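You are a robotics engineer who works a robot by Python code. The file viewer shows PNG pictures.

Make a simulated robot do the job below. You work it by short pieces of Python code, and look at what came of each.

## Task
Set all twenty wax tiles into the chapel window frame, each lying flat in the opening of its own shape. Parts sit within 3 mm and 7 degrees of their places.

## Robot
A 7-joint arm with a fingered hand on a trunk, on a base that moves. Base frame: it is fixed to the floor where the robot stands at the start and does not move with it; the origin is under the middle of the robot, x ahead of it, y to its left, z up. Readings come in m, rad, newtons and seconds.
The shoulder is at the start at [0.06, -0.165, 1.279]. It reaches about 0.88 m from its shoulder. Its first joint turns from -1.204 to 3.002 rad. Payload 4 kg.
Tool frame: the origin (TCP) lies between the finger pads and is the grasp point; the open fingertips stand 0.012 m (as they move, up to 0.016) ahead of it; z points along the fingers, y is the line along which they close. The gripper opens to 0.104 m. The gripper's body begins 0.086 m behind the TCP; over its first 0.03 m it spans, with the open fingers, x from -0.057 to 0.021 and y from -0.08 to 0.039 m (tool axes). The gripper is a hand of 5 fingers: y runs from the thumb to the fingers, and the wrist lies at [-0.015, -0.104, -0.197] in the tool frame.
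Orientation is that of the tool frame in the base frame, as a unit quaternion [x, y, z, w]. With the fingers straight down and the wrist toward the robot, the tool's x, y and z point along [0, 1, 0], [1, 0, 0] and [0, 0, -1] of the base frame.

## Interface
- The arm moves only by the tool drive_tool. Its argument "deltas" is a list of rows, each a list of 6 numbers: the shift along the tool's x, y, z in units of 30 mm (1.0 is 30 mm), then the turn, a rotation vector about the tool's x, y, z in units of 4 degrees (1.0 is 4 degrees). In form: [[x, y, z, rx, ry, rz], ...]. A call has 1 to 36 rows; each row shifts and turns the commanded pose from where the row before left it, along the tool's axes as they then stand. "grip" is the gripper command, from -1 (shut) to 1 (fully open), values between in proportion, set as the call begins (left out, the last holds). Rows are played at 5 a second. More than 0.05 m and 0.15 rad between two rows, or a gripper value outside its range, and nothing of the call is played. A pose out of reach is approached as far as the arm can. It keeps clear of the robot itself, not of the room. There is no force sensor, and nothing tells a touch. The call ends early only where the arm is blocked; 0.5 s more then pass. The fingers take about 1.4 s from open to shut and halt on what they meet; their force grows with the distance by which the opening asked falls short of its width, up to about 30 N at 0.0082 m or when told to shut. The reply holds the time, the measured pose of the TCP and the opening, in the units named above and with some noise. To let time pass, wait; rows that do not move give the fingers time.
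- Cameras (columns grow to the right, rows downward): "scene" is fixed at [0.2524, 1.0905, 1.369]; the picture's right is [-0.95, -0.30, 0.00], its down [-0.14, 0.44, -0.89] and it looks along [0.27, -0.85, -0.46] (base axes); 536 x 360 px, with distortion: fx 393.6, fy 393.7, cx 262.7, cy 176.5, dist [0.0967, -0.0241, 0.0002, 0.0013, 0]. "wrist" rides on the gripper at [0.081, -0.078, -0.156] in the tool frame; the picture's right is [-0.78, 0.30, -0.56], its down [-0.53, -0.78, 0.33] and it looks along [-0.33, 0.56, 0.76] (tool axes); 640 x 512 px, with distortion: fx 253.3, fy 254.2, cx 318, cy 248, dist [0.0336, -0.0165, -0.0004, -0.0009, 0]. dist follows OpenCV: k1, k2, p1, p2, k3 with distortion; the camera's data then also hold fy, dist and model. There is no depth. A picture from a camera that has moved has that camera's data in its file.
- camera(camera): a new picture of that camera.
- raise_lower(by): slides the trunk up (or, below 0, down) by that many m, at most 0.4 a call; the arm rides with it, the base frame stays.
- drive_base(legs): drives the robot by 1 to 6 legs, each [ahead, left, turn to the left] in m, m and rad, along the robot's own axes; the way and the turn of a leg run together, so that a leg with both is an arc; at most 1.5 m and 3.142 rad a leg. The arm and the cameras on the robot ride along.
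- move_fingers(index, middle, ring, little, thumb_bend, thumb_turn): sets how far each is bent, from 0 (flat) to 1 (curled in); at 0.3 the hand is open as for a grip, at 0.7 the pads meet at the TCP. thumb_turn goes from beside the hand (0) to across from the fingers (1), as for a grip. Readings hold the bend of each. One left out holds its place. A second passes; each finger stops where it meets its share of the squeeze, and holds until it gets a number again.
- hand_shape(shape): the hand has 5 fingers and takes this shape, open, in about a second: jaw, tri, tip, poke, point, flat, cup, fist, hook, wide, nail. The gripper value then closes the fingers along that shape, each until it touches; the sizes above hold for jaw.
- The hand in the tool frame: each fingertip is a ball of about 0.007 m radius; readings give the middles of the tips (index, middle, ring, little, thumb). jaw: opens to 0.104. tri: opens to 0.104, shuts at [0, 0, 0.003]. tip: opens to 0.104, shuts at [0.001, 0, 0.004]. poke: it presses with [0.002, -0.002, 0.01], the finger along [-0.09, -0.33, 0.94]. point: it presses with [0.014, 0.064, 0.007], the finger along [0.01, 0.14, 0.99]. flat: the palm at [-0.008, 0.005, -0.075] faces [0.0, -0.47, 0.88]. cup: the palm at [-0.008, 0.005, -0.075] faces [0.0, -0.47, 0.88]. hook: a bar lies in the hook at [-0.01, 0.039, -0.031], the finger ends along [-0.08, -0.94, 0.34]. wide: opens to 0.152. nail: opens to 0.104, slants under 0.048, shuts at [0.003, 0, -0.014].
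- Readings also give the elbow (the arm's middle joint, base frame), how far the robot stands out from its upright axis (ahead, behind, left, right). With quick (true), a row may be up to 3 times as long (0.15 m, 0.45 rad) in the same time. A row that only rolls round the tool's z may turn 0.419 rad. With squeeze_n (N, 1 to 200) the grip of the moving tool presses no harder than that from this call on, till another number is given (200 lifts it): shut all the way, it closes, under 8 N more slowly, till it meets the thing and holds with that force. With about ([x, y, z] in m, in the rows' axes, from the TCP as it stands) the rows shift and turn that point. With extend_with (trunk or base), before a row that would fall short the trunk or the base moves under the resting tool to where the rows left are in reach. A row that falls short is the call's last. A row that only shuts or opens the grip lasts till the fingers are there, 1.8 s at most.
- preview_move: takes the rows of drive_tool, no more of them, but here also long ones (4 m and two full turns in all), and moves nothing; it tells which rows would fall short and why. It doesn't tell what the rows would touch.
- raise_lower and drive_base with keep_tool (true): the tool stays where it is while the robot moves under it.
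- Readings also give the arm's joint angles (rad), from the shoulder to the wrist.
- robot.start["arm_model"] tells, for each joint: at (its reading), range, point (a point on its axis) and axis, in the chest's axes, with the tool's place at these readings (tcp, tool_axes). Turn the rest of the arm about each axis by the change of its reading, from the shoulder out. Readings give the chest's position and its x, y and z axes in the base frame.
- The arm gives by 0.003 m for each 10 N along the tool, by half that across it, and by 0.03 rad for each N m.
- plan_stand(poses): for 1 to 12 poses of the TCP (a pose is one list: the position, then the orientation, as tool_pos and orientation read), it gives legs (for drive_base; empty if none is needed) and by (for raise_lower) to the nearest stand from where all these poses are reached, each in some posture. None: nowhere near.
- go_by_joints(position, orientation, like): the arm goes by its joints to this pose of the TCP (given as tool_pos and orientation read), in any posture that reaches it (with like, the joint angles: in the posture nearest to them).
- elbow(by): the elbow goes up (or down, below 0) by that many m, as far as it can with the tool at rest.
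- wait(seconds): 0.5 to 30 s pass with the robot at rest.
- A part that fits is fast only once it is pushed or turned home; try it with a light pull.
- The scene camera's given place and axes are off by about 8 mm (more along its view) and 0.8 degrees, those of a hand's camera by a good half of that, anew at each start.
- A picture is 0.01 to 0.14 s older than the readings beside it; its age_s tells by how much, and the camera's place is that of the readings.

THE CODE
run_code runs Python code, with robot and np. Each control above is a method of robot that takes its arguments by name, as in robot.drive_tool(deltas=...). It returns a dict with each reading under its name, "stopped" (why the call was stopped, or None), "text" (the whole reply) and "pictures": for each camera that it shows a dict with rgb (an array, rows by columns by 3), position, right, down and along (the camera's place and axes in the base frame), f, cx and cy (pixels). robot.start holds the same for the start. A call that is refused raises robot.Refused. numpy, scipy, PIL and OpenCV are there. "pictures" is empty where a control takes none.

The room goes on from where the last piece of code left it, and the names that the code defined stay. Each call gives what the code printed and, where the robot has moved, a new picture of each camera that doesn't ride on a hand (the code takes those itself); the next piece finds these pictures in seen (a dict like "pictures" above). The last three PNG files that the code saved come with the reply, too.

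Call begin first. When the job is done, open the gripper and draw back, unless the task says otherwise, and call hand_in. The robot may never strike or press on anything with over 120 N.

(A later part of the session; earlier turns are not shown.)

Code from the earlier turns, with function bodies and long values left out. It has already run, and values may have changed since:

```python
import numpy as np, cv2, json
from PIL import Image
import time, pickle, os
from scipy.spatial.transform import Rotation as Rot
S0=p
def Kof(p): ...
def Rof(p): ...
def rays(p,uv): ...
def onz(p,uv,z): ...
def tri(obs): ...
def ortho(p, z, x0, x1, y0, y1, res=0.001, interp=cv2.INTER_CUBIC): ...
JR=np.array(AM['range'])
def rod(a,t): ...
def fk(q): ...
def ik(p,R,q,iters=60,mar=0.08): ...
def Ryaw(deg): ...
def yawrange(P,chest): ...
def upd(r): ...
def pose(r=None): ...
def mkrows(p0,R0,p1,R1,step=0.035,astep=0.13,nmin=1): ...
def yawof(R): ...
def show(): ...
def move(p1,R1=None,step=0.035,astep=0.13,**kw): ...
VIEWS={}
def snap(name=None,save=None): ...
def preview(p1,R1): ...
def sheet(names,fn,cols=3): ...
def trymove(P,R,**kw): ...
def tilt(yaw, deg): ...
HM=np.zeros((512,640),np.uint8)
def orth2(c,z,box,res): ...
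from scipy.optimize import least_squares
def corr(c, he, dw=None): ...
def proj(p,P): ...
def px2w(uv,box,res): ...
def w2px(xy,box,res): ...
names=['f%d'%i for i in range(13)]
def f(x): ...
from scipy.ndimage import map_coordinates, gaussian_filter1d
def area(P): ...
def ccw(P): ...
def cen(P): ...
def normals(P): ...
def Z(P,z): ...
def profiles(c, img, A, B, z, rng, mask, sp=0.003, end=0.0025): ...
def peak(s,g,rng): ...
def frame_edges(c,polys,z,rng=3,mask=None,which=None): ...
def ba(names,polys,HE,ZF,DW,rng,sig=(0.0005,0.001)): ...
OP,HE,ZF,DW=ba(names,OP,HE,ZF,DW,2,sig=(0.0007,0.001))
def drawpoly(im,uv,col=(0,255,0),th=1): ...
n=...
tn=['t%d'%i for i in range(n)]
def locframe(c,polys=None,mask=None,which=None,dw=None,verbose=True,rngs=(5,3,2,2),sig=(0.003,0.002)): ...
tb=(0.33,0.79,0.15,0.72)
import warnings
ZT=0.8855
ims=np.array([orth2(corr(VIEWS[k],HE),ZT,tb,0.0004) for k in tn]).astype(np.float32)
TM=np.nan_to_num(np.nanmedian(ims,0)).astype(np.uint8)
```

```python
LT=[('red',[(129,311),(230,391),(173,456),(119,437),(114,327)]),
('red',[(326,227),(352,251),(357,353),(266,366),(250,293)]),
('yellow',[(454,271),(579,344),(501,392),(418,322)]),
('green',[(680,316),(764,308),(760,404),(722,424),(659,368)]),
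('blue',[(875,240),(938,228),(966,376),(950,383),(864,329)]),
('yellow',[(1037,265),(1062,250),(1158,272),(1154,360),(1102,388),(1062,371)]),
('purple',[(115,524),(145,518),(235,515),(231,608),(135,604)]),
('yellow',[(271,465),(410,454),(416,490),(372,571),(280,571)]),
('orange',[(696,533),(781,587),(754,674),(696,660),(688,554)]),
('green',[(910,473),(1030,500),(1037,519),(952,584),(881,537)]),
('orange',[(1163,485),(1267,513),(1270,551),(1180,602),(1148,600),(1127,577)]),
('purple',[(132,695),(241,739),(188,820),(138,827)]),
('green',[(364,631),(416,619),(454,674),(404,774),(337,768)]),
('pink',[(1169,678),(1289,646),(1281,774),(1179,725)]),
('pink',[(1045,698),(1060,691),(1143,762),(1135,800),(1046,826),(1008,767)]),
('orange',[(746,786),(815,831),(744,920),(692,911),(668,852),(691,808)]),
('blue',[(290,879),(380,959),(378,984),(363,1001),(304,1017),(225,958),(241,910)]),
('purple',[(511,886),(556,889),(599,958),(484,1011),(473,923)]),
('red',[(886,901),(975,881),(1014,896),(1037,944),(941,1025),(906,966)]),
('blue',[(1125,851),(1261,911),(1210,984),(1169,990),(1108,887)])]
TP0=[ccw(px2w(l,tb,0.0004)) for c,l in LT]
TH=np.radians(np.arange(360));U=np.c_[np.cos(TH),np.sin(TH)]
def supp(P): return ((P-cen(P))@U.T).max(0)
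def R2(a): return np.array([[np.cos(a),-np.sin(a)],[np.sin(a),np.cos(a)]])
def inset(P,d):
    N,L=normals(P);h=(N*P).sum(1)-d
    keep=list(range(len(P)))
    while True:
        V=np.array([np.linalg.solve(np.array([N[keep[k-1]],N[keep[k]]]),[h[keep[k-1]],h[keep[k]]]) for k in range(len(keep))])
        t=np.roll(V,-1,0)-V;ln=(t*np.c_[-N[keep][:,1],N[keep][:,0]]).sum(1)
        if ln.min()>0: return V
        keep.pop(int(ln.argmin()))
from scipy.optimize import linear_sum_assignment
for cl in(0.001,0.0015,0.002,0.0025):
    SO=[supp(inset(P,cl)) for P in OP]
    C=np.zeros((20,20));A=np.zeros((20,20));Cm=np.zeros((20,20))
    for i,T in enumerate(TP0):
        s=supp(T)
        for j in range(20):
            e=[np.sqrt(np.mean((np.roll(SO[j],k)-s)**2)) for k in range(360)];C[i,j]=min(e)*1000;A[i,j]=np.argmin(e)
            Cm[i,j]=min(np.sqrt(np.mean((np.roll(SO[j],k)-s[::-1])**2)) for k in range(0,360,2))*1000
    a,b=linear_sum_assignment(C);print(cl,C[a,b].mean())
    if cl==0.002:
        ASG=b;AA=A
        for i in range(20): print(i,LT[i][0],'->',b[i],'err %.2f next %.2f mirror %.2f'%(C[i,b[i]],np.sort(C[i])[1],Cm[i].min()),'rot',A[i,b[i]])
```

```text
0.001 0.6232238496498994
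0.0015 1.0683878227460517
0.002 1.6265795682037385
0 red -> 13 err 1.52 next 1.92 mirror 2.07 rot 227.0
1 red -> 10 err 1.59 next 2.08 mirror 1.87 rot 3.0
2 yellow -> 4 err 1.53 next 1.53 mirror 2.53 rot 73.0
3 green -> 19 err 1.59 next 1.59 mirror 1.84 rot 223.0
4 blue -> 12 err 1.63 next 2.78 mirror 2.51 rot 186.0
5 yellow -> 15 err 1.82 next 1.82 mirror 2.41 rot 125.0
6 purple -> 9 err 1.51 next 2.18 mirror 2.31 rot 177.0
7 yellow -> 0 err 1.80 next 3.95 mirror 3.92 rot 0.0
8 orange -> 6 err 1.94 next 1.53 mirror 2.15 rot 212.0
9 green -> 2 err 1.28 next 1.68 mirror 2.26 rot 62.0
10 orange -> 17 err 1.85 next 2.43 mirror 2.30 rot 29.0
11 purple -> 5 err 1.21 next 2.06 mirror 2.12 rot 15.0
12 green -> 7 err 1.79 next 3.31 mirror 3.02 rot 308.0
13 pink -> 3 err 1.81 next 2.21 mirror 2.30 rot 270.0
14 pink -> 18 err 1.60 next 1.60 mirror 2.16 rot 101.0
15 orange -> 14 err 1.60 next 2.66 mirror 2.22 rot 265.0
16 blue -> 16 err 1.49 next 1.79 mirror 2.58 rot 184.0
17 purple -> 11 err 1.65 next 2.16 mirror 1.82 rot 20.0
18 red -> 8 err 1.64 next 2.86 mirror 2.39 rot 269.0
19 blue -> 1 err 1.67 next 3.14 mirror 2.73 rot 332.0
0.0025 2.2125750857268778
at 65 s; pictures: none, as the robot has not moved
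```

```python
for cl in(0.0,0.0003,0.0006):
    SO=[supp(inset(P,cl)) for P in OP]
    C=np.zeros((20,20));A=np.zeros((20,20))
    for i,T in enumerate(TP0):
        s=supp(T)
        for j in range(20):
            e=[np.sqrt(np.mean((np.roll(SO[j],k)-s)**2)) for k in range(360)];C[i,j]=min(e)*1000;A[i,j]=np.argmin(e)
    a,b=linear_sum_assignment(C);print(cl,C[a,b].mean(),(b==ASG).all(),np.round(C[a,b],2),np.round(np.sort(C,1)[:,1],2))
COL={int(ASG[i]):LT[i][0] for i in range(20)}
OC=[cen(P) for P in OP]
# tile pose: x,y,theta of the opening-centred shape
TPOSE={int(ASG[i]):np.r_[cen(TP0[i]),np.radians(A[i,ASG[i]])] for i in range(20)}
def prof3(c,img,A,B,out,rng,mask,sp=0.0025,end=0.002):
    L=np.linalg.norm(B-A);d=(B-A)/L
    if L<2*end: return None
    k=int((L-2*end)/sp)+1
    t=np.linspace(end,L-end,k) if k>1 else np.array([L/2])
    P=A+t[:,None]*d
    if ((P-c['position'])@c['along']<0.03).any(): return None
    u=proj(c,P);ut=proj(c,P+d*0.001)-u;un=proj(c,P+out*0.001)-u
    ut/=np.linalg.norm(ut,axis=1,keepdims=True);nn=np.c_[ut[:,1],-ut[:,0]];nn*=np.sign((nn*un).sum(1))[:,None]
    ok=(u[:,0]>6)&(u[:,0]<633)&(u[:,1]>6)&(u[:,1]<505)
    ui=np.clip(u.round().astype(int),0,[639,511]);ok&=mask[ui[:,1],ui[:,0]]==0
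    if not ok.any(): return None
    u,ut,nn,P=u[ok],ut[ok],nn[ok],P[ok]
    s=np.arange(-rng-1.5,rng+1.51,0.25);pr=0
    for o in(-1,0,1):
        g=u[:,None,:]+s[None,:,None]*nn[:,None,:]+o*ut[:,None,:]
        pr=pr+np.stack([map_coordinates(img[...,k],[g[...,1],g[...,0]],order=1) for k in range(3)],-1)/3
    return u,nn,s,pr,P
def tile_edges(c,S,R,t,H,rng,mask,bottom=True):
    # S outline in tile frame, top face at z=0, (R,t) pose. rows: edge, kind(0 outline top,1 top/side,2 bottom), u,v,strength
    img=c['rgb'].astype(np.float32);N,L=normals(S);out=[]
    T=Z(S,0)@R.T+t;dn=-R[:,2]*H
    for j in range(len(S)):
        A,B=T[j],T[(j+1)%len(S)];n3=R@np.r_[N[j],0]
        r=prof3(c,img,A,B,n3,rng,mask)
        if r is None: continue
        u,nn,s,pr,P=r
        side=((proj(c,P+dn)-u)*nn).sum(1)
        g=gaussian_filter1d(pr,2,axis=1,order=1)*4
        lum=g@np.array([.299,.587,.114])
        for k in range(len(u)):
            if side[k]<-0.3: kind=0;gg=np.abs(lum[k])
            elif side[k]>2.5: kind=1;gg=-lum[k]
            else: continue
            d,st,ok=peak(s,gg[None],rng if kind==0 else min(rng,max(1.5,side[k]/2)))
            if ok[0] and st[0]>2.5: out.append((j,kind,*(u[k]+d[0]*nn[k]),st[0]))
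        if bottom and side.mean()>4:
            r=prof3(c,img,A+dn,B+dn,n3,rng,mask)
            if r is None: continue
            u,nn,s,pr,P=r
            g=np.abs((gaussian_filter1d(pr,2,axis=1,order=1)*4)@np.array([.299,.587,.114]))
            d,st,ok=peak(s,g,min(rng,side.mean()/2))
            for k in np.where(ok&(st>2.5))[0]: out.append((j,2,*(u[k]+d[k]*nn[k]),st[k]))
    return np.array(out).reshape(-1,5)
def Rz(a): return Rot.from_euler('z',a).as_matrix()
def normd(c,uv):
    nm=cv2.undistortPoints(np.asarray(uv,float).reshape(-1,1,2),Kof(c),np.asarray(c['dist'],float)).reshape(-1,2);return np.c_[nm,np.ones(len(nm))]
def edge_res(c,e,nd,S,R,t,H,cl=0.0):
    # distance in px of the measured points from the edge lines (outward positive)
    j=e[:,0].astype(int);N,L=normals(S)
    zz=np.where(e[:,1]==2,-H,0)
    A=np.c_[S[j]-cl*N[j],zz]@R.T+t;D=np.c_[-N[j,1],N[j,0],0*zz]@R.T
    Rc=Rof(c);m=np.cross(A-c['position'],D)@Rc
    return (m*nd).sum(1)/np.linalg.norm(m[:,:2],axis=1)*c['f']
CL=0.0005;HT=0.024
TDW={k:np.zeros(6) for k in tn}
def tile_ba(rng):
    global CL,ZT,HT
    SH={i:inset(OP[i]-OC[i],CL) for i in range(20)};E={}
    for k in tn:
        c=corr(VIEWS[k],HE,TDW[k])
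        for i in range(20):
            if np.linalg.norm(TPOSE[i][:2]-c['position'][:2])>0.24: continue
            e=tile_edges(c,SH[i],Rz(TPOSE[i][2]),np.r_[TPOSE[i][:2],ZT],HT,rng,HM)
            if len(e)>8:E[k,i]=(e,normd(c,e[:,2:4]))
    def f(x):
        tp=x[3:63].reshape(20,3);dw=x[63:].reshape(-1,6);Cs={k:corr(VIEWS[k],HE,dw[q]) for q,k in enumerate(tn)}
        r=[edge_res(Cs[k],e,nd,SH[i],Rz(tp[i,2]),np.r_[tp[i,:2],x[1]],x[2],x[0]-CL)/0.3 for (k,i),(e,nd) in E.items()]
        return np.concatenate(r+[(dw/np.repeat([0.0007,0.0015],3)).ravel()])
    s=least_squares(f,np.r_[CL,ZT,HT,np.array([TPOSE[i] for i in range(20)]).ravel(),np.array([TDW[k] for k in tn]).ravel()],loss='soft_l1',x_scale=0.001,max_nfev=6)
    x=s.x;CL,ZT,HT=x[:3]
    for i in range(20):TPOSE[i]=x[3+3*i:6+3*i]
    for q,k in enumerate(tn):TDW[k]=x[63+6*q:69+6*q]
    ee=np.vstack([e for e,nd in E.values()]);rr=s.fun[:len(ee)]*0.3
    print('cl',CL,'ZT',ZT,'H',HT,[(kd,(ee[:,1]==kd).sum(),round(np.median(rr[ee[:,1]==kd]),3),round(np.median(np.abs(rr[ee[:,1]==kd])),3)) for kd in range(3)])
    ti=np.concatenate([[i]*len(e) for (k,i),(e,nd) in E.items()])
    return ee,rr,ti
for rng in(4,3,2): ee,rr,ti=tile_ba(rng)
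for i in range(20): print(i,COL[i],np.round(TPOSE[i][:2],4),round(np.degrees(TPOSE[i][2]),1),[round(float(np.median(rr[(ti==i)&(ee[:,0]==j)&(ee[:,1]<2)])),2) for j in np.unique(ee[ti==i,0])])
```

```text
0.0 1.0346813528855139 True [1.01 0.96 1.32 1.   1.18 0.57 1.08 0.63 1.06 1.43 0.83 1.63 0.7  1.04
 1.04 0.83 0.82 1.05 1.41 1.09] [1.99 2.14 2.23 3.51 1.43 2.03 2.66 2.37 3.02 1.56 2.61 2.5  2.42 2.
 2.02 1.94 2.46 2.61 1.8  2.3 ]
0.0003 0.7398543597399246 True [0.69 0.67 0.94 0.71 0.94 0.35 0.71 0.27 0.8  1.13 0.66 1.23 0.43 0.66
 0.82 0.55 0.54 0.72 1.16 0.79] [1.85 2.   2.1  3.19 1.41 2.15 2.45 2.55 2.68 1.78 2.52 2.4  2.46 1.92
 2.08 1.99 2.55 2.6  2.08 2.51]
0.0006 0.5496552917478474 True [0.44 0.47 0.6  0.51 0.79 0.39 0.37 0.14 0.69 0.87 0.65 0.85 0.37 0.36
 0.7  0.38 0.36 0.47 0.98 0.6 ] [1.78 1.92 1.85 2.86 1.51 2.31 2.28 2.76 2.35 2.05 2.47 2.35 2.56 1.92
 1.86 2.1  2.61 2.46 2.4  2.76]
cl 0.00033781608067955115 ZT 0.885701870414883 H 0.018982877119464524 [(0, np.int64(3288), np.float64(-0.232), np.float64(0.313)), (1, np.int64(2222), np.float64(-0.608), np.float64(0.64)), (2, np.int64(1741), np.float64(-0.471), np.float64(0.538))]
cl 0.0008650119834499043 ZT 0.8860265071516309 H 0.01897332358627979 [(0, np.int64(3341), np.float64(0.15), np.float64(0.21)), (1, np.int64(2103), np.float64(0.22), np.float64(0.258)), (2, np.int64(1757), np.float64(0.337), np.float64(0.352))]
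cl 0.0007354955578025813 ZT 0.885950071873157 H 0.01922295078223521 [(0, np.int64(3201), np.float64(0.034), np.float64(0.141)), (1, np.int64(2040), np.float64(0.054), np.float64(0.153)), (2, np.int64(1713), np.float64(0.044), np.float64(0.152))]
0 yellow [0.5853 0.5841] 0.0 [0.17, 0.12, -0.14, 0.04, 0.22]
1 blue [0.4219 0.2483] 332.0 [-0.03, 0.2, 0.06, 0.06, 0.19]
2 green [0.5805 0.3387] 62.0 [0.04, -0.1, -0.01, 0.08, 0.17]
3 pink [0.5083 0.225 ] 270.0 [-0.1, 0.34, 0.22, 0.15]
4 yellow [0.6564 0.5232] 72.0 [0.2, 0.1, -0.06, 0.17]
5 purple [0.4852 0.6507] 15.0 [-0.18, 0.01, -0.48, -0.04, -0.01]
6 orange [0.5476 0.4281] 212.0 [-0.04, 0.5, -0.01, -0.13, 0.22]
7 green [0.5102 0.5637] 308.0 [-0.05, 0.02, -0.03, 1.55, 0.24]
8 red [0.412  0.3369] 269.0 [-0.09, 0.09, 0.14, 0.11, -0.19, 0.09]
9 purple [0.5656 0.6484] 177.0 [0.0, -0.04, 0.08, 0.22, 0.1]
10 red [0.668  0.5967] 3.0 [0.15, 0.18, -0.09, 0.03, -0.1]
11 purple [0.4117 0.5093] 20.0 [-0.01, -0.19, -0.06, -0.2, -0.23]
12 blue [0.6694 0.3538] 186.0 [-0.22, -0.13, 0.08, 0.71, 0.05]
13 red [0.6344 0.6564] 227.0 [-0.02, 0.04, 0.02, 0.02, 0.01]
14 orange [0.4492 0.4262] 265.0 [0.08, -0.12, -0.02, -0.11, 0.07, -0.09]
15 yellow [0.6641 0.2798] 125.0 [0.03, 0.14, 0.01, -0.0, 0.03, -0.01]
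16 blue [0.4085 0.5988] 184.0 [0.25, -0.0, 0.16, 0.14, -0.31, 0.16]
17 orange [0.5731 0.2421] 29.0 [-0.01, 0.05, 0.08, 0.11, 0.0, -0.01]
18 pink [0.4846 0.2912] 101.0 [0.02, 0.1, 0.19, -0.01, -0.09, 0.18]
19 green [0.6456 0.4323] 223.0 [-0.09, -0.19, 0.08, 0.18, 0.07]
at 65 s; pictures: none, as the robot has not moved
```

```python
class Sol: pass
def gn(f,x0,iters=8,npri=0,c=1.5,eps=1e-6):
    x=np.array(x0,float)
    for it in range(iters):
        r=f(x);J=np.array([(f(x+eps*e)-r)/eps for e in np.eye(len(x))]).T
        dx=np.zeros(len(x))
        for k in range(6):
            rr=r+J@dx
            cc=max(c,2.0*np.median(np.abs(rr[:len(rr)-npri])))
            w=1/(1+(rr/cc)**2)
            if npri:w[-npri:]=1
            Hh=J.T@(J*w[:,None])+1e-3*np.eye(len(x));dx=-np.linalg.solve(Hh,J.T@(w*r))
        x=x+dx
        if np.abs(dx).max()<2e-5:break
    s=Sol();s.x=x;s.fun=f(x);s.cov=np.linalg.inv(Hh);return s
def joint_ba(rng,fixHE=False):
    global CL,ZT,HT,OP,HE,ZF
    SH={i:inset(OP[i]-OC[i],CL) for i in range(20)};E={};FE={}
    al=names+tn;D={**DW,**TDW}
    for k in al:
        c=corr(VIEWS[k],HE,D[k])
        if k in tn:
            for i in range(20):
                if np.linalg.norm(TPOSE[i][:2]-c['position'][:2])>0.24: continue
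                e=tile_edges(c,SH[i],Rz(TPOSE[i][2]),np.r_[TPOSE[i][:2],ZT],HT,rng,HM)
                if len(e)>8:E[k,i]=(e,normd(c,e[:,2:4]))
        e=frame_edges(c,OP,ZF,rng)
        if len(e)>50:
            A=np.array([OP[int(i)][int(j)] for i,j in e[:,:2]]);B=np.array([OP[int(i)][(int(j)+1)%len(OP[int(i)])] for i,j in e[:,:2]])
            t=B-A;t/=np.linalg.norm(t,axis=1,keepdims=True);FE[k]=(e,normd(c,e[:,2:4]),A,np.c_[t[:,1],-t[:,0]])
    def f(x):
        tp=x[14:74].reshape(20,3);dw=x[74:].reshape(-1,6);Cs={k:corr(VIEWS[k],x[4:10],dw[q]) for q,k in enumerate(al)}
        Rs=[Rz(a) for a in tp[:,2]]
        r=[edge_res(Cs[k],e,nd,SH[i],Rs[i],np.r_[tp[i,:2],x[1]],x[2],x[0]-CL)/0.3 for (k,i),(e,nd) in E.items()]
        for k,(e,nd,A,nn) in FE.items():
            c=Cs[k];d=nd@Rof(c).T;X=c['position'][:2]+d[:,:2]*((x[3]-c['position'][2])/d[:,2])[:,None]
            A2=(A-[0.55,0])@R2(x[12]).T*(1+x[13])+[0.55,0]+x[10:12]
            r.append(((X-A2)*nn).sum(1)*1000*e[:,4]/0.3)
        return np.concatenate(r+[(dw/np.repeat([0.0007,0.0012],3)).ravel(),x[4:7]/0.004,x[7:10]/0.01])
    s=gn(f,np.r_[CL,ZT,HT,ZF,HE,0,0,0,0,np.array([TPOSE[i] for i in range(20)]).ravel(),np.array([D[k] for k in al]).ravel()],iters=2,npri=6*len(al)+6)
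    x=s.x;CL,ZT,HT,ZF=x[:4];HE=x[4:10]
    OP=[(P-[0.55,0])@R2(x[12]).T*(1+x[13])+[0.55,0]+x[10:12] for P in OP]
    for i in range(20):TPOSE[i]=x[14+3*i:17+3*i];OC[i]=cen(OP[i])
    for q,k in enumerate(al):(TDW if k in tn else DW)[k]=x[74+6*q:80+6*q]
    ee=np.vstack([e for e,nd in E.values()]);rr=s.fun[:len(ee)]*0.3
    print('cl,ZT,H,ZF',np.round(x[:4]*1000,2),'HE',np.round(HE*1000,2),'fr',np.round(x[10:14]*1000,2),[(kd,int((ee[:,1]==kd).sum()),float(round(np.median(rr[ee[:,1]==kd]),3)),float(round(np.median(np.abs(rr[ee[:,1]==kd])),3))) for kd in range(3)])
    print('sd',np.round(np.sqrt(np.diag(s.cov))[:14]*1000,2))
    ti=np.concatenate([[i]*len(e) for (k,i),(e,nd) in E.items()])
    return ee,rr,ti
t0=time.time()
for rng in(3,2): ee,rr,ti=joint_ba(rng)
print(time.time()-t0)
for i in range(20): print(i,COL[i],np.round(TPOSE[i][:2],4),round(np.degrees(TPOSE[i][2]),1),[round(float(np.median(rr[(ti==i)&(ee[:,0]==j)&(ee[:,1]<2)])),2) for j in np.unique(ee[ti==i,0])])
for k in tn: print(k,np.round(TDW[k]*1000,2))
```

```text
cl,ZT,H,ZF [6.8000e-01 8.8469e+02 1.9160e+01 8.8085e+02] HE [ 0.79 -2.52  2.02 -7.01 -6.04  3.31] fr [-0.51  0.31 -0.28 -0.4 ] [(0, 3252, 0.015, 0.084), (1, 2078, -0.025, 0.101), (2, 1742, 0.021, 0.095)]
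sd [0.01 1.46 0.03 1.46 0.81 0.54 1.17 0.28 0.27 0.26 0.22 0.22 0.14 0.63]
cl,ZT,H,ZF [6.7000e-01 8.8465e+02 1.9150e+01 8.8081e+02] HE [ 0.79 -2.54  2.07 -7.17 -6.02  3.5 ] fr [-0.04 -0.02 -0.27  0.01] [(0, 3242, 0.013, 0.082), (1, 2079, -0.027, 0.103), (2, 1732, 0.016, 0.093)]
sd [0.01 1.46 0.03 1.46 0.81 0.54 1.17 0.28 0.27 0.26 0.22 0.22 0.14 0.63]
47.57999038696289
0 yellow [0.5857 0.5842] 0.1 [0.08, 0.1, -0.04, 0.06, 0.15]
1 blue [0.4218 0.2481] 332.9 [-0.02, 0.09, 0.0, -0.05, 0.0]
2 green [0.5804 0.3385] 61.9 [0.03, -0.04, 0.02, -0.05, 0.03]
3 pink [0.5081 0.2246] 269.2 [-0.07, 0.18, 0.13, 0.12]
4 yellow [0.6566 0.5231] 72.5 [0.12, 0.07, 0.05, 0.05]
5 purple [0.4855 0.651 ] 14.2 [-0.14, -0.0, -0.15, -0.08, -0.02]
6 orange [0.5476 0.428 ] 213.2 [0.03, 0.02, -0.03, 0.01, 0.01]
7 green [0.5105 0.5638] 308.4 [-0.06, 0.09, -0.07, 1.52, 0.09]
8 red [0.4121 0.337 ] 269.3 [-0.24, -0.06, -0.09, -0.04, -0.08, 0.12]
9 purple [0.566  0.6486] 177.1 [0.01, 0.07, -0.05, 0.14, 0.02]
10 red [0.6684 0.5967] 2.8 [0.0, 0.04, -0.04, 0.06, -0.04]
11 purple [0.4118 0.5096] 20.6 [-0.09, -0.19, -0.08, -0.28, -0.36]
12 blue [0.6692 0.3534] 186.4 [-0.04, -0.15, -0.03, 0.99, -0.06]
13 red [0.635  0.6564] 227.3 [-0.03, 0.02, -0.01, -0.04, -0.01]
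14 orange [0.4493 0.4262] 264.2 [-0.12, -0.21, -0.11, -0.07, 0.03, -0.03]
15 yellow [0.664  0.2793] 124.8 [-0.06, 0.03, 0.06, 0.1, -0.01, -0.15]
16 blue [0.4087 0.599 ] 184.9 [0.05, -0.13, -0.14, -0.02, -0.21, 0.25]
17 orange [0.5729 0.2417] 29.0 [-0.06, -0.05, -0.01, 0.06, -0.03, -0.03]
18 pink [0.4844 0.2909] 104.1 [-0.02, -0.04, -0.0, -0.28, -0.12, 0.12]
19 green [0.6457 0.4321] 222.9 [-0.03, -0.06, 0.02, 0.03, -0.03]
t0 [ 1.02 -0.01 -0.31  0.7  -0.16  0.83]
t1 [ 0.14 -0.68 -0.83 -0.23 -0.32  0.89]
t2 [ 0.1   0.08 -0.27  1.48  0.39 -1.24]
t3 [-0.16 -0.27 -0.18 -0.04  0.53 -0.9 ]
t4 [ 1.11  0.22  0.61  0.42  0.34 -1.76]
t5 [ 0.28  0.08 -0.    1.49  1.16 -1.2 ]
t6 [ 0.69  0.45  0.63 -1.02 -0.6  -0.72]
t7 [-0.14 -0.31  0.47  1.31  0.33  1.41]
t8 [ 0.02 -0.59 -0.26  0.23 -3.52 -0.95]
t9 [ 0.2  -0.93  0.45 -1.04 -1.69  0.47]
t10 [ 0.25  0.54 -1.31  1.22 -0.35 -0.45]
t11 [ 0.22 -0.43 -0.95 -0.37 -0.71 -2.4 ]
t12 [ 0.43 -1.3   0.3  -0.28 -1.11  1.94]
t13 [-0.84  1.42  0.31 -0.91 -0.1   1.44]
t14 [-1.18  0.36 -0.13 -0.86  0.75  0.5 ]
at 65 s; pictures: none, as the robot has not moved
```

```python
def refit_openings(rng):
    global OP
    pts={}
    for k in names:
        c=corr(VIEWS[k],HE,DW[k]);e=frame_edges(c,OP,ZF,rng)
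        X=onz(c,e[:,2:4],ZF)[:,:2]
        for i in range(20): m=e[:,0]==i;pts.setdefault(i,[]).append(np.c_[e[m,1],X[m],e[m,4]])
    for i in range(20):
        q=np.vstack(pts[i]);j=q[:,0].astype(int);P0=OP[i];m=len(P0)
        def f(x):
            V=x.reshape(-1,2);t=V[(j+1)%m]-V[j];t/=np.linalg.norm(t,axis=1,keepdims=True)
            return np.r_[((q[:,1:3]-V[j])*np.c_[t[:,1],-t[:,0]]).sum(1)*1000*q[:,3]/0.3,(V-P0).ravel()/0.002]
        s=gn(f,P0.ravel(),npri=2*m);OP[i]=s.x.reshape(-1,2)
        print(i,'%.2f'%(np.abs(OP[i]-P0).max()*1000),np.bincount(j,minlength=m),end=' | ')
    print()
refit_openings(4);refit_openings(2.5)
print(np.round(OP[7],4),np.round(OP[12],4))
move([0.55,0.0,1.0],Ryaw(-20))
for sh in('tri','tip'):
    r=upd(robot.hand_shape(shape=sh));print(sh,r['bend'],r['fingertips'])
    for g in(0.2,0,-0.2,-0.4):
        r=upd(robot.drive_tool(deltas=[[0]*6]*4,grip=g));print(g,r['grip_width'],r['bend'],r['fingertips'])
        if g==-0.2: snap(sh)
sheet(['tri','tip'],'sh.png',2)
```

```text
0 0.02 [63 53 13 98 42] | 1 0.02 [105  39  58 191  17] | 2 0.04 [131   2  71  80  63] | 3 0.03 [ 59  92 153 134] | 4 0.06 [118 103  62  89] | 5 0.02 [ 36  50   8 115 133] | 6 0.25 [110  14  93  50  54] | 7 2.32 [130  56  99  22  49] | 8 0.20 [34 76 36 70 55 26] | 9 0.72 [67 28 36 71 91] | 10 0.06 [ 82  88  77  23 102] | 11 0.02 [62 98 57 39 33] | 12 0.07 [40 40 61  6 67] | 13 0.16 [ 4 51 22 28 44] | 14 0.12 [38 44 65 27 64 46] | 15 0.05 [40 87 92 18 70 30] | 16 0.74 [ 33 116  46  30  85  39  17] | 17 0.16 [  8  45  64  24  53 101] | 18 0.06 [91 30 86  6 55 31] | 19 0.27 [48 20 69 11 69] | 
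0 0.00 [63 53 13 98 42] | 1 0.03 [104  39  57 191  17] | 2 0.01 [131   2  72  80  62] | 3 0.01 [ 56  91 153 132] | 4 0.03 [110 103  62  86] | 5 0.02 [ 36  50   8 115 128] | 6 0.06 [107  15  93  50  53] | 7 0.84 [130  56  94  22  43] | 8 0.05 [34 75 36 70 54 27] | 9 0.16 [66 28 42 86 91] | 10 0.03 [ 82  88  86  26 103] | 11 0.01 [61 98 58 39 32] | 12 0.03 [40 39 61  4 67] | 13 0.02 [ 4 52 20 28 44] | 14 0.01 [38 44 65 30 70 46] | 15 0.01 [40 86 93 18 70 30] | 16 0.03 [ 33 115  46  31  85  39  18] | 17 0.06 [  8  45  63  25  60 102] | 18 0.04 [90 30 85  6 63 30] | 19 0.13 [48 20 71 12 69] | 
[[ 0.5458 -0.084 ]
 [ 0.503  -0.1209]
 [ 0.523  -0.1406]
 [ 0.56   -0.1238]
 [ 0.5633 -0.0923]] [[0.4571 0.1419]
 [0.4594 0.1149]
 [0.4972 0.106 ]
 [0.5202 0.1377]
 [0.5166 0.147 ]]
tri [0.31, 0.3, 0.94, 0.93, 0.3, 0.97] [[0.0079, 0.0579, 0.0038], [-0.0096, 0.0589, 0.004], [-0.0253, -0.0073, -0.0534], [-0.0359, -0.0096, -0.057], [0.0007, -0.0593, 0.0025]]
0.2 0.0622 [0.46, 0.46, 0.95, 0.96, 0.46, 0.99] [[0.009, 0.0385, 0.0045], [-0.0085, 0.0385, 0.0042], [-0.0245, -0.0068, -0.0556], [-0.0353, -0.0083, -0.0625], [0.0001, -0.0388, 0.0025]]
0 0.0517 [0.5, 0.5, 0.95, 0.96, 0.5, 1.0] [[0.009, 0.0332, 0.0033], [-0.0083, 0.0333, 0.0042], [-0.0245, -0.0068, -0.0556], [-0.0359, -0.008, -0.0608], [-0.0007, -0.0346, 0.0031]]
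-0.2 0.0419 [0.54, 0.54, 0.95, 0.96, 0.53, 1.0] [[0.009, 0.0279, 0.0039], [-0.0092, 0.0278, 0.0049], [-0.0245, -0.0068, -0.0556], [-0.036, -0.0079, -0.0622], [-0.0006, -0.0287, 0.0027]]
-0.4 0.0296 [0.57, 0.58, 0.95, 0.96, 0.59, 1.0] [[0.0091, 0.023, 0.0044], [-0.0088, 0.023, 0.0035], [-0.0245, -0.0068, -0.0556], [-0.036, -0.0079, -0.0622], [0.0003, -0.0233, 0.0026]]
tip [0.3, 0.92, 0.95, 0.96, 0.33, 0.98] [[0.0015, 0.0578, 0.0022], [-0.0085, -0.0043, -0.0454], [-0.0245, -0.0068, -0.0556], [-0.036, -0.0079, -0.0622], [-0.0001, -0.059, 0.0023]]
0.2 0.0628 [0.46, 0.93, 0.95, 0.96, 0.46, 1.0] [[0.0004, 0.038, 0.0039], [-0.0079, -0.0048, -0.0472], [-0.0245, -0.0068, -0.0556], [-0.036, -0.0079, -0.0622], [-0.0001, -0.0391, 0.003]]
0 0.0515 [0.5, 0.93, 0.95, 0.96, 0.5, 1.0] [[0.0001, 0.0331, 0.0036], [-0.0079, -0.0048, -0.0472], [-0.0245, -0.0068, -0.0556], [-0.036, -0.0079, -0.0622], [0.0003, -0.0343, 0.0028]]
-0.2 0.0388 [0.53, 0.93, 0.95, 0.96, 0.55, 1.0] [[-0.0004, 0.0277, 0.0046], [-0.0091, -0.0035, -0.0468], [-0.0245, -0.0068, -0.0556], [-0.036, -0.0079, -0.0622], [-0.0002, -0.0284, 0.0028]]
-0.4 0.0329 [0.58, 0.93, 0.95, 0.96, 0.57, 1.0] [[0.0002, 0.0233, 0.0045], [-0.0091, -0.0035, -0.0468], [-0.0245, -0.0068, -0.0556], [-0.036, -0.0079, -0.0622], [0.0006, -0.0243, 0.0027]]
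at 80 s; pictures: scene, sh.png
```

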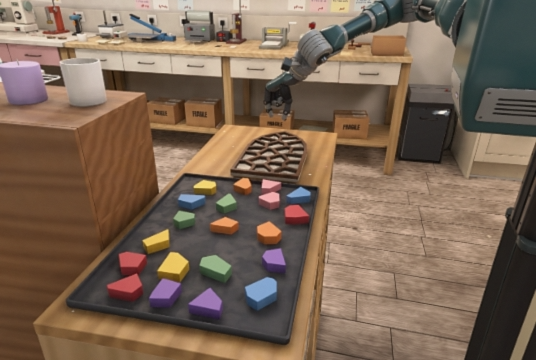

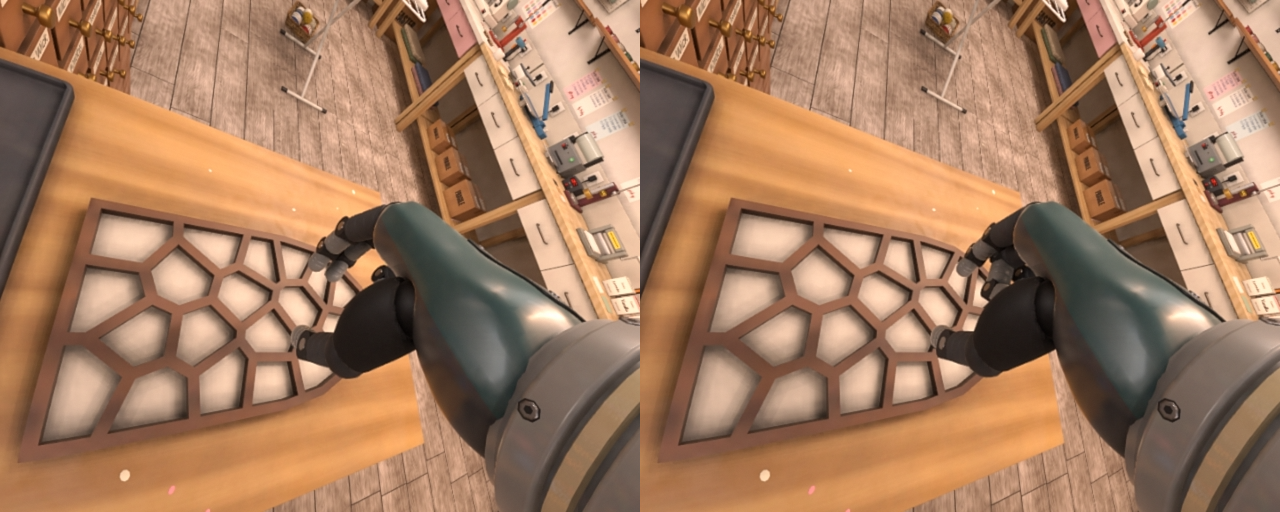

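```python
P=OP[12].copy();N,L=normals(P);h=(N*P).sum(1)
N13,L13=normals(OP[13]);N[3]=-N13[0];h[3]=-(N13[0]@OP[13][0])-0.009
OP[12]=np.array([np.linalg.solve(np.array([N[k-1],N[k]]),[h[k-1],h[k]]) for k in range(5)])
refit_openings(2)
for i in range(20):
    N,L=normals(OP[i]);o=[]
    for j in range(len(L)):
        m=(OP[i][j]+OP[i][(j+1)%len(L)])/2
        for k in range(20):
            Nk,Lk=normals(OP[k])
            for l in range(len(Lk)):
                d=(m-OP[k][l])@Nk[l];mk=(OP[k][l]+OP[k][(l+1)%len(Lk)])/2
                if k!=i and N[j]@Nk[l]<-0.93 and 0.005<d<0.013 and np.linalg.norm(m-mk)<0.02: o.append('%d:%d %.2f/%.1f'%(j,k,d*1000,np.degrees(np.arcsin(np.cross(np.r_[N[j],0],np.r_[Nk[l],0])[2]))))
    print(i,o)
def zoom(c,x0,y0,x1,y1,s=6,polys=(),pts=()):
    im=cv2.resize(c['rgb'][y0:y1,x0:x1],None,fx=s,fy=s,interpolation=cv2.INTER_CUBIC)
    for P,col in polys: drawpoly(im,(proj(c,P)-[x0,y0]+0.5)*s-0.5,col)
    for P,rad,col in pts:
        u=(proj(c,P)[0]-[x0,y0]+0.5)*s-0.5;rr=rad/np.linalg.norm(P-c['position'])*c['f']*s
        cv2.circle(im,tuple(int(v) for v in u.round()),int(rr),col,1,cv2.LINE_AA)
    return im
ims=[]
for k in('tri','tip'):
    c=corr(VIEWS[k],HE);p,R=pose(c['read'])
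    ims.append(zoom(c,270,210,390,380,6,pts=[(p+R@np.array(f),0.007,(0,255,0)) for f in c['read']['fingertips']]))
Image.fromarray(np.hstack(ims)).save('z.png')
```

```text
0 0.00 [63 53 13 98 42] | 1 0.00 [104  39  57 191  17] | 2 0.01 [131   2  73  80  62] | 3 0.01 [ 56  90 153 132] | 4 0.00 [110 103  62  86] | 5 0.01 [ 35  50   8 115 128] | 6 0.01 [107  15  93  50  53] | 7 0.14 [130  56  88  21  44] | 8 0.01 [34 75 36 70 54 27] | 9 0.02 [66 28 42 86 91] | 10 0.01 [ 82  88  87  27 103] | 11 0.00 [61 98 58 39 32] | 12 0.11 [40 39 62  5 69] | 13 0.00 [ 4 52 20 28 44] | 14 0.00 [38 44 65 30 69 46] | 15 0.01 [39 85 93 18 70 30] | 16 0.05 [ 33 114  46  31  85  38  17] | 17 0.00 [  8  45  63  25  60 102] | 18 0.01 [90 30 85  6 63 30] | 19 0.01 [48 20 71 12 69] | 
0 ['0:13 9.03/0.0', '1:14 9.02/0.2', '2:1 9.09/0.2']
1 ['0:14 9.07/-0.1', '1:15 9.08/0.6', '2:2 9.06/0.3', '4:0 9.08/-0.2']
2 ['0:15 9.00/-0.2', '1:16 9.16/4.3', '2:3 9.11/0.1', '4:1 9.07/-0.3']
3 ['0:16 9.04/0.1', '1:4 9.10/0.3', '3:2 9.11/-0.1']
4 ['0:16 9.01/-0.2', '1:5 9.07/0.1', '3:3 9.10/-0.3']
5 ['1:6 9.10/0.7', '4:4 9.07/-0.1']
6 ['0:7 9.00/0.0', '4:5 9.10/-0.7']
7 ['0:8 9.08/-0.0', '2:6 9.00/-0.0', '4:16 9.13/-0.5']
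8 ['0:17 9.08/0.0', '1:9 9.10/0.2', '4:7 9.08/0.0', '5:16 9.18/-1.7']
9 ['2:8 9.10/-0.2', '3:17 9.08/-0.1', '4:10 9.06/-0.2']
10 ['0:11 9.08/-0.4', '2:9 9.06/0.2', '3:17 9.12/-0.3', '4:18 8.99/0.0']
11 ['0:12 9.06/-0.0', '2:10 9.09/0.4', '3:18 9.05/-0.1', '4:19 9.04/0.2']
12 ['1:11 9.06/0.0', '2:19 9.08/0.1', '3:13 9.10/0.1']
13 ['0:12 9.10/-0.1', '1:19 9.03/0.1', '2:14 9.10/0.3', '3:0 9.03/-0.0']
14 ['0:13 9.10/-0.3', '1:19 9.08/0.4', '2:18 9.05/-0.1', '3:15 9.03/0.3', '4:1 9.06/0.1', '5:0 9.01/-0.2']
15 ['0:14 9.03/-0.3', '1:18 9.10/0.0', '2:17 9.05/-0.0', '3:16 9.09/-0.1', '4:2 9.00/0.2', '5:1 9.08/-0.6']
16 ['0:15 9.08/0.1', '1:17 9.09/0.2', '2:8 9.22/1.7', '3:7 9.13/0.5', '4:4 9.01/0.2', '5:3 9.04/-0.1', '6:2 9.12/-4.3']
17 ['0:18 9.11/1.4', '1:10 9.11/0.3', '2:9 9.07/0.1', '3:8 9.08/-0.0', '4:16 9.10/-0.2', '5:15 9.05/0.0']
18 ['0:19 9.08/-0.1', '1:11 9.05/0.1', '2:10 8.99/-0.0', '3:17 9.11/-1.4', '4:15 9.10/-0.0', '5:14 9.05/0.1']
19 ['0:12 9.08/-0.1', '1:11 9.04/-0.2', '2:18 9.08/0.1', '3:14 9.08/-0.4', '4:13 9.03/-0.1']
at 80 s; pictures: z.png
```

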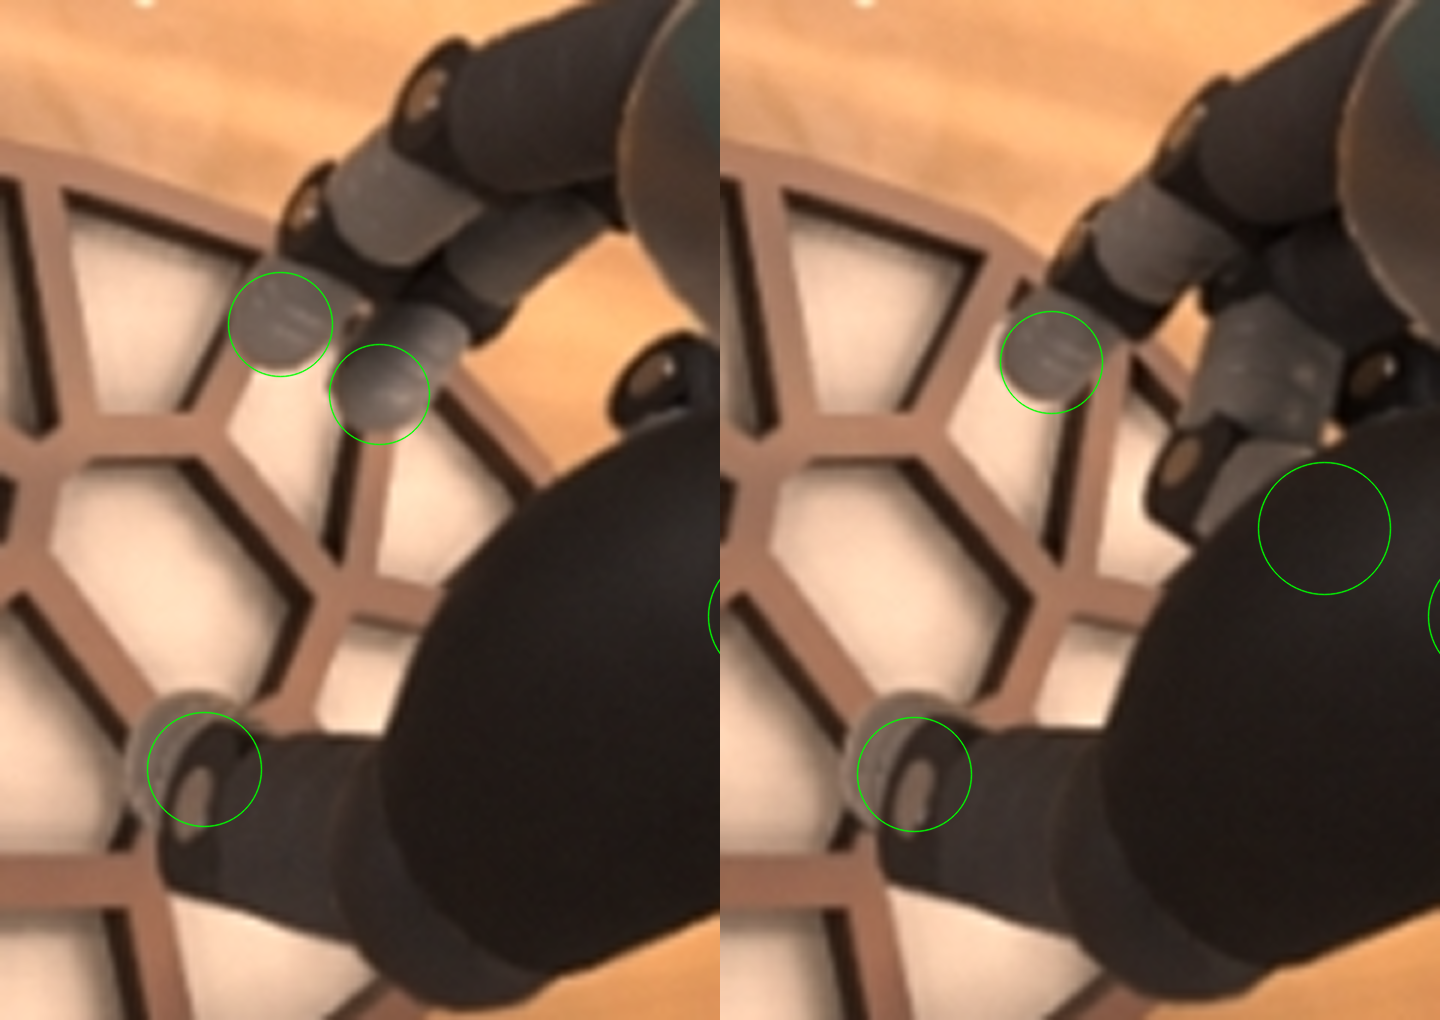

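```python
OC=[cen(P) for P in OP]
ee,rr,ti=joint_ba(2)
SH={i:inset(OP[i]-OC[i],CL) for i in range(20)}
pickle.dump((OP,OC,SH,HE,ZF,ZT,HT,CL,TPOSE,COL),open('model.pkl','wb'))
RF,RT=0.0068,0.008
def pdist(P,X):
    X=np.atleast_2d(X);A=P;D=np.roll(P,-1,0)-P
    t=np.clip(((X[:,None]-A)*D).sum(-1)/(D*D).sum(-1),0,1);C=A+t[...,None]*D
    d=np.linalg.norm(X[:,None]-C,axis=-1);j=d.argmin(1);N,L=normals(P)
    ins=(((X[:,None]-A)*N).sum(-1)<0).all(1)
    return np.where(ins,-1,1)*d.min(1),C[np.arange(len(X)),j]
def contact(Q,x,r,sg):
    # Q: polygon in (u along pinch, v lateral); ball comes from side sg along v=x
    N,L=normals(Q);best=None
    for j in range(len(Q)):
        if N[j,0]*sg>1e-3:
            u=(N[j]@Q[j]+r-N[j,1]*x)/N[j,0];t=(np.array([u,x])-Q[j])@np.array([-N[j,1],N[j,0]])
            if 0<=t<=L[j] and(best is None or u*sg>best[0]*sg): best=(u,np.degrees(np.arcsin(N[j,1])),min(t,L[j]-t))
        dv=x-Q[j,1]
        if abs(dv)<r:
            u=Q[j,0]+sg*np.sqrt(r*r-dv*dv)
            if best is None or u*sg>best[0]*sg+1e-9: best=(u,np.degrees(np.arcsin(dv/r)),0)
    return best
def grasp(S,psi,s):
    Q=S@R2(np.radians(psi))
    c=[contact(Q,s,RT,-1),contact(Q,s+0.009,RF,1),contact(Q,s-0.0087,RF,1)]
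    if any(k is None for k in c): return None
    q=max(abs(c[0][1]),abs(c[1][1]+c[2][1])/2,0.6*max(abs(c[1][1]),abs(c[2][1])))
    return q,c
GR={}
for i in range(20):
    L=[]
    for psi in range(-180,180,4):
        ss=np.arange(-14,15)*0.001
        g=[grasp(SH[i],psi,s) for s in ss];q=np.array([99 if k is None else k[0] for k in g])
        for k in range(2,len(ss)-2):
            qq=q[k-2:k+3].max()
            if qq<27:
                c=g[k][1];uf=(c[1][0]+c[2][0])/2;w=uf-c[0][0]-RF-RT;um=(uf+c[0][0]+0.0007)/2
                Rm=R2(np.radians(psi))
                L.append(dict(psi=psi,s=ss[k],q=qq+abs(ss[k])*400+abs(c[1][0]-c[2][0])*300,q0=qq,w=w,du=abs(c[1][0]-c[2][0]),tcp=Rm@[um,ss[k]],tips=np.array([[c[0][0],ss[k]],[c[1][0],ss[k]+0.009],[c[2][0],ss[k]-0.0087]])@Rm.T))
    GR[i]=L
    best={}
    for g in L:
        if g['psi'] not in best or g['q']<best[g['psi']]['q']:best[g['psi']]=g
    loc=[g for p_,g in best.items() if all(g['q']<=best.get((p_+d+180)%360-180,g)['q'] for d in(-12,-8,-4,4,8,12))]
    print(i,len(L),' '.join('%d:q%.0f,w%.0f'%(g['psi'],g['q'],g['w']*1000) for g in loc))
ims=[zoom(VIEWS[k],0,0,640,512,1) for k in('t3','t4','t5','t8')]
Image.fromarray(np.vstack([np.hstack(ims[:2]),np.hstack(ims[2:])])).save('z.png')
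```

```text
cl,ZT,H,ZF [6.5000e-01 8.8484e+02 1.9160e+01 8.8100e+02] HE [ 0.9  -2.66  1.81 -7.14 -6.05  3.47] fr [ 0.04 -0.04  0.06  0.36] [(0, 3241, 0.016, 0.079), (1, 2083, -0.025, 0.102), (2, 1727, 0.018, 0.091)]
sd [0.01 1.46 0.03 1.46 0.81 0.54 1.17 0.28 0.27 0.26 0.22 0.22 0.14 0.63]
0 1006 -176:q4,w44 -124:q16,w56 -96:q17,w53 -68:q21,w59 4:q4,w44 76:q18,w53 96:q6,w56
1 550 -160:q22,w41 -120:q18,w61 -88:q11,w57 -56:q31,w44 16:q16,w45 92:q26,w58 132:q18,w50 168:q21,w41
2 804 -88:q14,w38 -64:q16,w42 -40:q25,w43 -8:q15,w45 28:q20,w60 48:q26,w57 64:q24,w49 92:q14,w38 172:q15,w46
3 582 -176:q9,w44 -128:q16,w50 -96:q23,w39 4:q8,w44 80:q22,w45 104:q19,w49 120:q17,w51
4 753 -108:q8,w30 -60:q30,w45 -28:q15,w49 -4:q23,w61 72:q8,w30 148:q13,w50
5 493 -180:q20,w54 -164:q18,w52 -140:q19,w48 -116:q20,w41 -76:q29,w42 -40:q16,w50 -20:q18,w45 92:q19,w46 160:q19,w47
6 758 -128:q13,w33 -108:q17,w36 -60:q12,w38 -16:q27,w56 52:q13,w33 120:q9,w40
7 851 -164:q26,w54 -124:q14,w57 -56:q10,w35 8:q17,w57 56:q13,w60 124:q10,w35 172:q30,w49
8 1039 -152:q6,w52 -60:q13,w45 -36:q18,w52 24:q6,w52 80:q19,w58 120:q14,w45
9 960 -176:q3,w36 -80:q12,w44 -56:q20,w51 4:q4,w36 76:q19,w50 100:q12,w44
10 928 -156:q17,w44 -124:q23,w43 -84:q7,w41 -32:q21,w58 40:q17,w47 96:q8,w40 136:q24,w52 176:q18,w53
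11 854 -168:q11,w39 -88:q16,w44 -52:q17,w53 -4:q16,w37 16:q12,w38 68:q17,w50 88:q16,w44 172:q17,w41
12 737 -172:q8,w61 -96:q12,w35 -24:q18,w53 88:q12,w35 160:q22,w49
13 677 -136:q17,w46 -104:q22,w39 -76:q14,w41 -32:q21,w56 0:q5,w51 28:q20,w42 104:q12,w42
14 1243 -152:q17,w57 -136:q18,w51 -108:q14,w51 -80:q19,w48 -28:q8,w44 72:q14,w51 88:q17,w50 136:q14,w43 152:q10,w44
15 1091 -140:q4,w48 -112:q19,w53 -28:q11,w42 8:q20,w50 36:q14,w48 88:q7,w56 152:q11,w42
16 1138 -160:q11,w53 -132:q14,w58 -108:q11,w60 -44:q3,w40 16:q11,w54 64:q11,w58 136:q3,w40
17 816 -176:q18,w45 -120:q22,w50 -100:q24,w58 -80:q25,w54 -44:q2,w43 -16:q21,w40 16:q21,w41 56:q16,w52 132:q14,w43
18 1019 -148:q6,w44 -32:q7,w48 32:q6,w44 92:q2,w50 152:q12,w48
19 836 -168:q18,w45 -148:q15,w39 -116:q23,w38 -80:q17,w46 -56:q23,w41 -24:q14,w43 36:q14,w40 52:q16,w42 112:q22,w42 152:q9,w43
at 80 s; pictures: z.png
```

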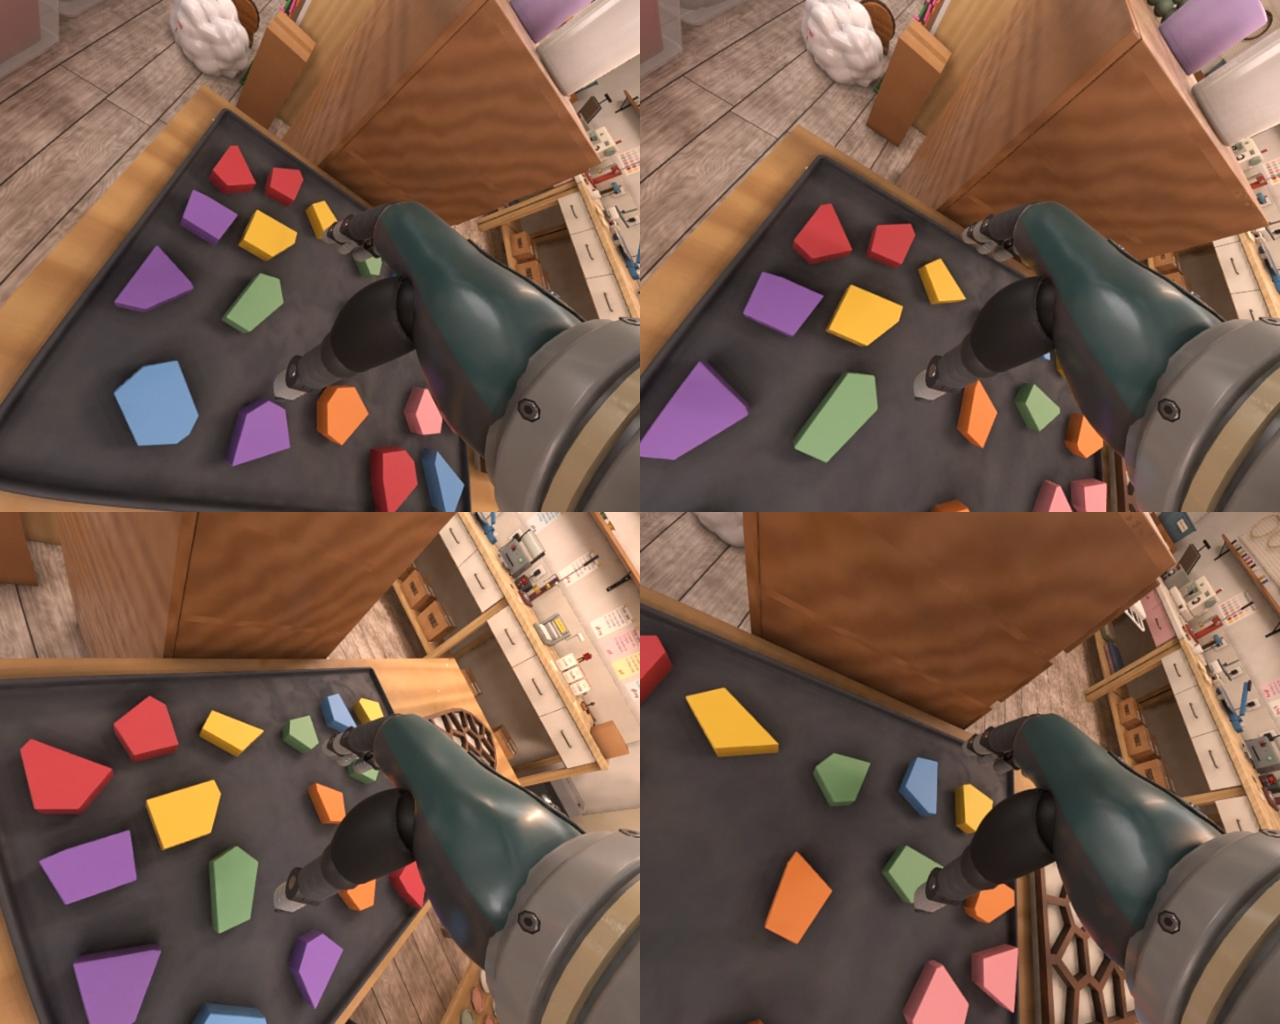

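```python
C_=lambda k:corr(VIEWS[k],HE,TDW[k])
print(tri([(C_('t3'),(600,162)),(C_('t4'),(623,225)),(C_('t5'),(607,256)),(C_('t8'),(533,50))]))
print(tri([(C_('t4'),(499,33)),(S0,(230/3,385/3))]))
print(tri([(C_('t3'),(222,109)),(C_('t4'),(180,157)),(C_('t2'),(63,49))]))
print(tri([(C_('t0'),(235,140)),(C_('t1'),(266,117)),(C_('t5'),(372,158)),(C_('f2'),(209,82)) if False else (corr(VIEWS['f1'],HE),(122,50))]))
print(tri([(C_('t3'),(205,87)),(C_('t4'),(160,126)),(C_('t2'),(30,21))]))
rng_=np.random.default_rng(0)
def reach(P,yaw,chest,seed=None):
    p=np.array(P)-chest
    seeds=[[1.5,0.4,-1.9,1.7,-2.1,1.5,np.clip(-1.5-np.radians(yaw),-2.9,2.9)],[1.2,0.9,-1.4,1.7,-2.3,1.0,np.clip(-2-np.radians(yaw),-2.9,2.9)],[1.5,0.3,-1.9,1.4,-1.2,1.7,np.clip(-2-np.radians(yaw),-2.9,2.9)]]
    for s in seeds:
        q,ok=ik2(p,Ryaw(yaw),s)
        if ok:return q
    return None
def ik2(p,R,q,mar=0.1):
    def f(q):
        pp,RR,_,_=fk(q);return np.r_[p-pp,0.3*Rot.from_matrix(R@RR.T).as_rotvec()]
    def jac(q):
        pp,RR,ps,ax=fk(q);return -np.r_[np.cross(ax,pp-ps).T,0.3*ax.T]
    lo=JR[:,0]+mar;hi=JR[:,1]-mar;lo[3]=0.4
    s=least_squares(f,np.clip(q,lo+1e-3,hi-1e-3),jac,bounds=(lo,hi),max_nfev=40)
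    return s.x,np.linalg.norm(s.fun)<1e-3
yaws=list(range(-200,101,20));print(yaws)
for cz in(1.29,1.2):
  for dx in(0.38,0.48,0.58,0.64):
    for dy in(-0.3,-0.1,0.1,0.3):
        print(cz,dx,dy,''.join('#' if reach((dx,dy,0.89),y,np.array([0,0,cz])) is not None else '.' for y in yaws))
```

```text
(array([0.55363328, 0.51271136, 1.12732036]), [array([0.4, 9.9]), array([ 67.4, 206.4]), array([ -9.2, -66.6]), array([176.1, 347.9])])
(array([0.7639199 , 0.55609832, 1.12124866]), [array([ 4. , -1.4]), array([-0.3,  1.2])])
(array([0.71567504, 0.70990941, 0.86964847]), [array([0.9, 0.8]), array([-1.5, -0.8]), array([0.4, 0. ])])
(array([0.75653726, 0.21621489, 0.87405012]), [array([-1.1, -0.3]), array([1.4, 2.6]), array([-0.1, -1.4]), array([-1.8, -1.1])])
(array([0.73360409, 0.74432388, 0.86585629]), [array([-0.4, -1. ]), array([-2.7,  2. ]), array([ 3.8, -1.4])])
[-200, -180, -160, -140, -120, -100, -80, -60, -40, -20, 0, 20, 40, 60, 80, 100]
1.29 0.38 -0.3 .#######..###...
1.29 0.38 -0.1 ##.#######...#..
1.29 0.38 0.1 ###..########...
1.29 0.38 0.3 ...........####.
1.29 0.48 -0.3 ...####.###.....
1.29 0.48 -0.1 #.#####.#####...
1.29 0.48 0.1 ###....#######..
1.29 0.48 0.3 ............##..
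1.29 0.58 -0.3 ..##...#.#.#....
1.29 0.58 -0.1 .....##...#.....
1.29 0.58 0.1 ......#.........
1.29 0.58 0.3 ............#...
1.29 0.64 -0.3 ....#...##......
1.29 0.64 -0.1 ......#...#.....
1.29 0.64 0.1 ........#.......
1.29 0.64 0.3 ................
1.2 0.38 -0.3 .#########.###..
1.2 0.38 -0.1 #########.......
1.2 0.38 0.1 ####...######.#.
1.2 0.38 0.3 ...........##.#.
1.2 0.48 -0.3 .#######.#.#....
1.2 0.48 -0.1 #...#######.....
1.2 0.48 0.1 #.####.#.#####..
1.2 0.48 0.3 ...........###..
1.2 0.58 -0.3 .#####.#.#......
1.2 0.58 -0.1 ###.#.#....##...
1.2 0.58 0.1 ......#..#..#...
1.2 0.58 0.3 ...........##...
1.2 0.64 -0.3 ........#.......
1.2 0.64 -0.1 ....##.#.##.....
1.2 0.64 0.1 ........##......
1.2 0.64 0.3 ................
at 80 s; pictures: none, as the robot has not moved
```

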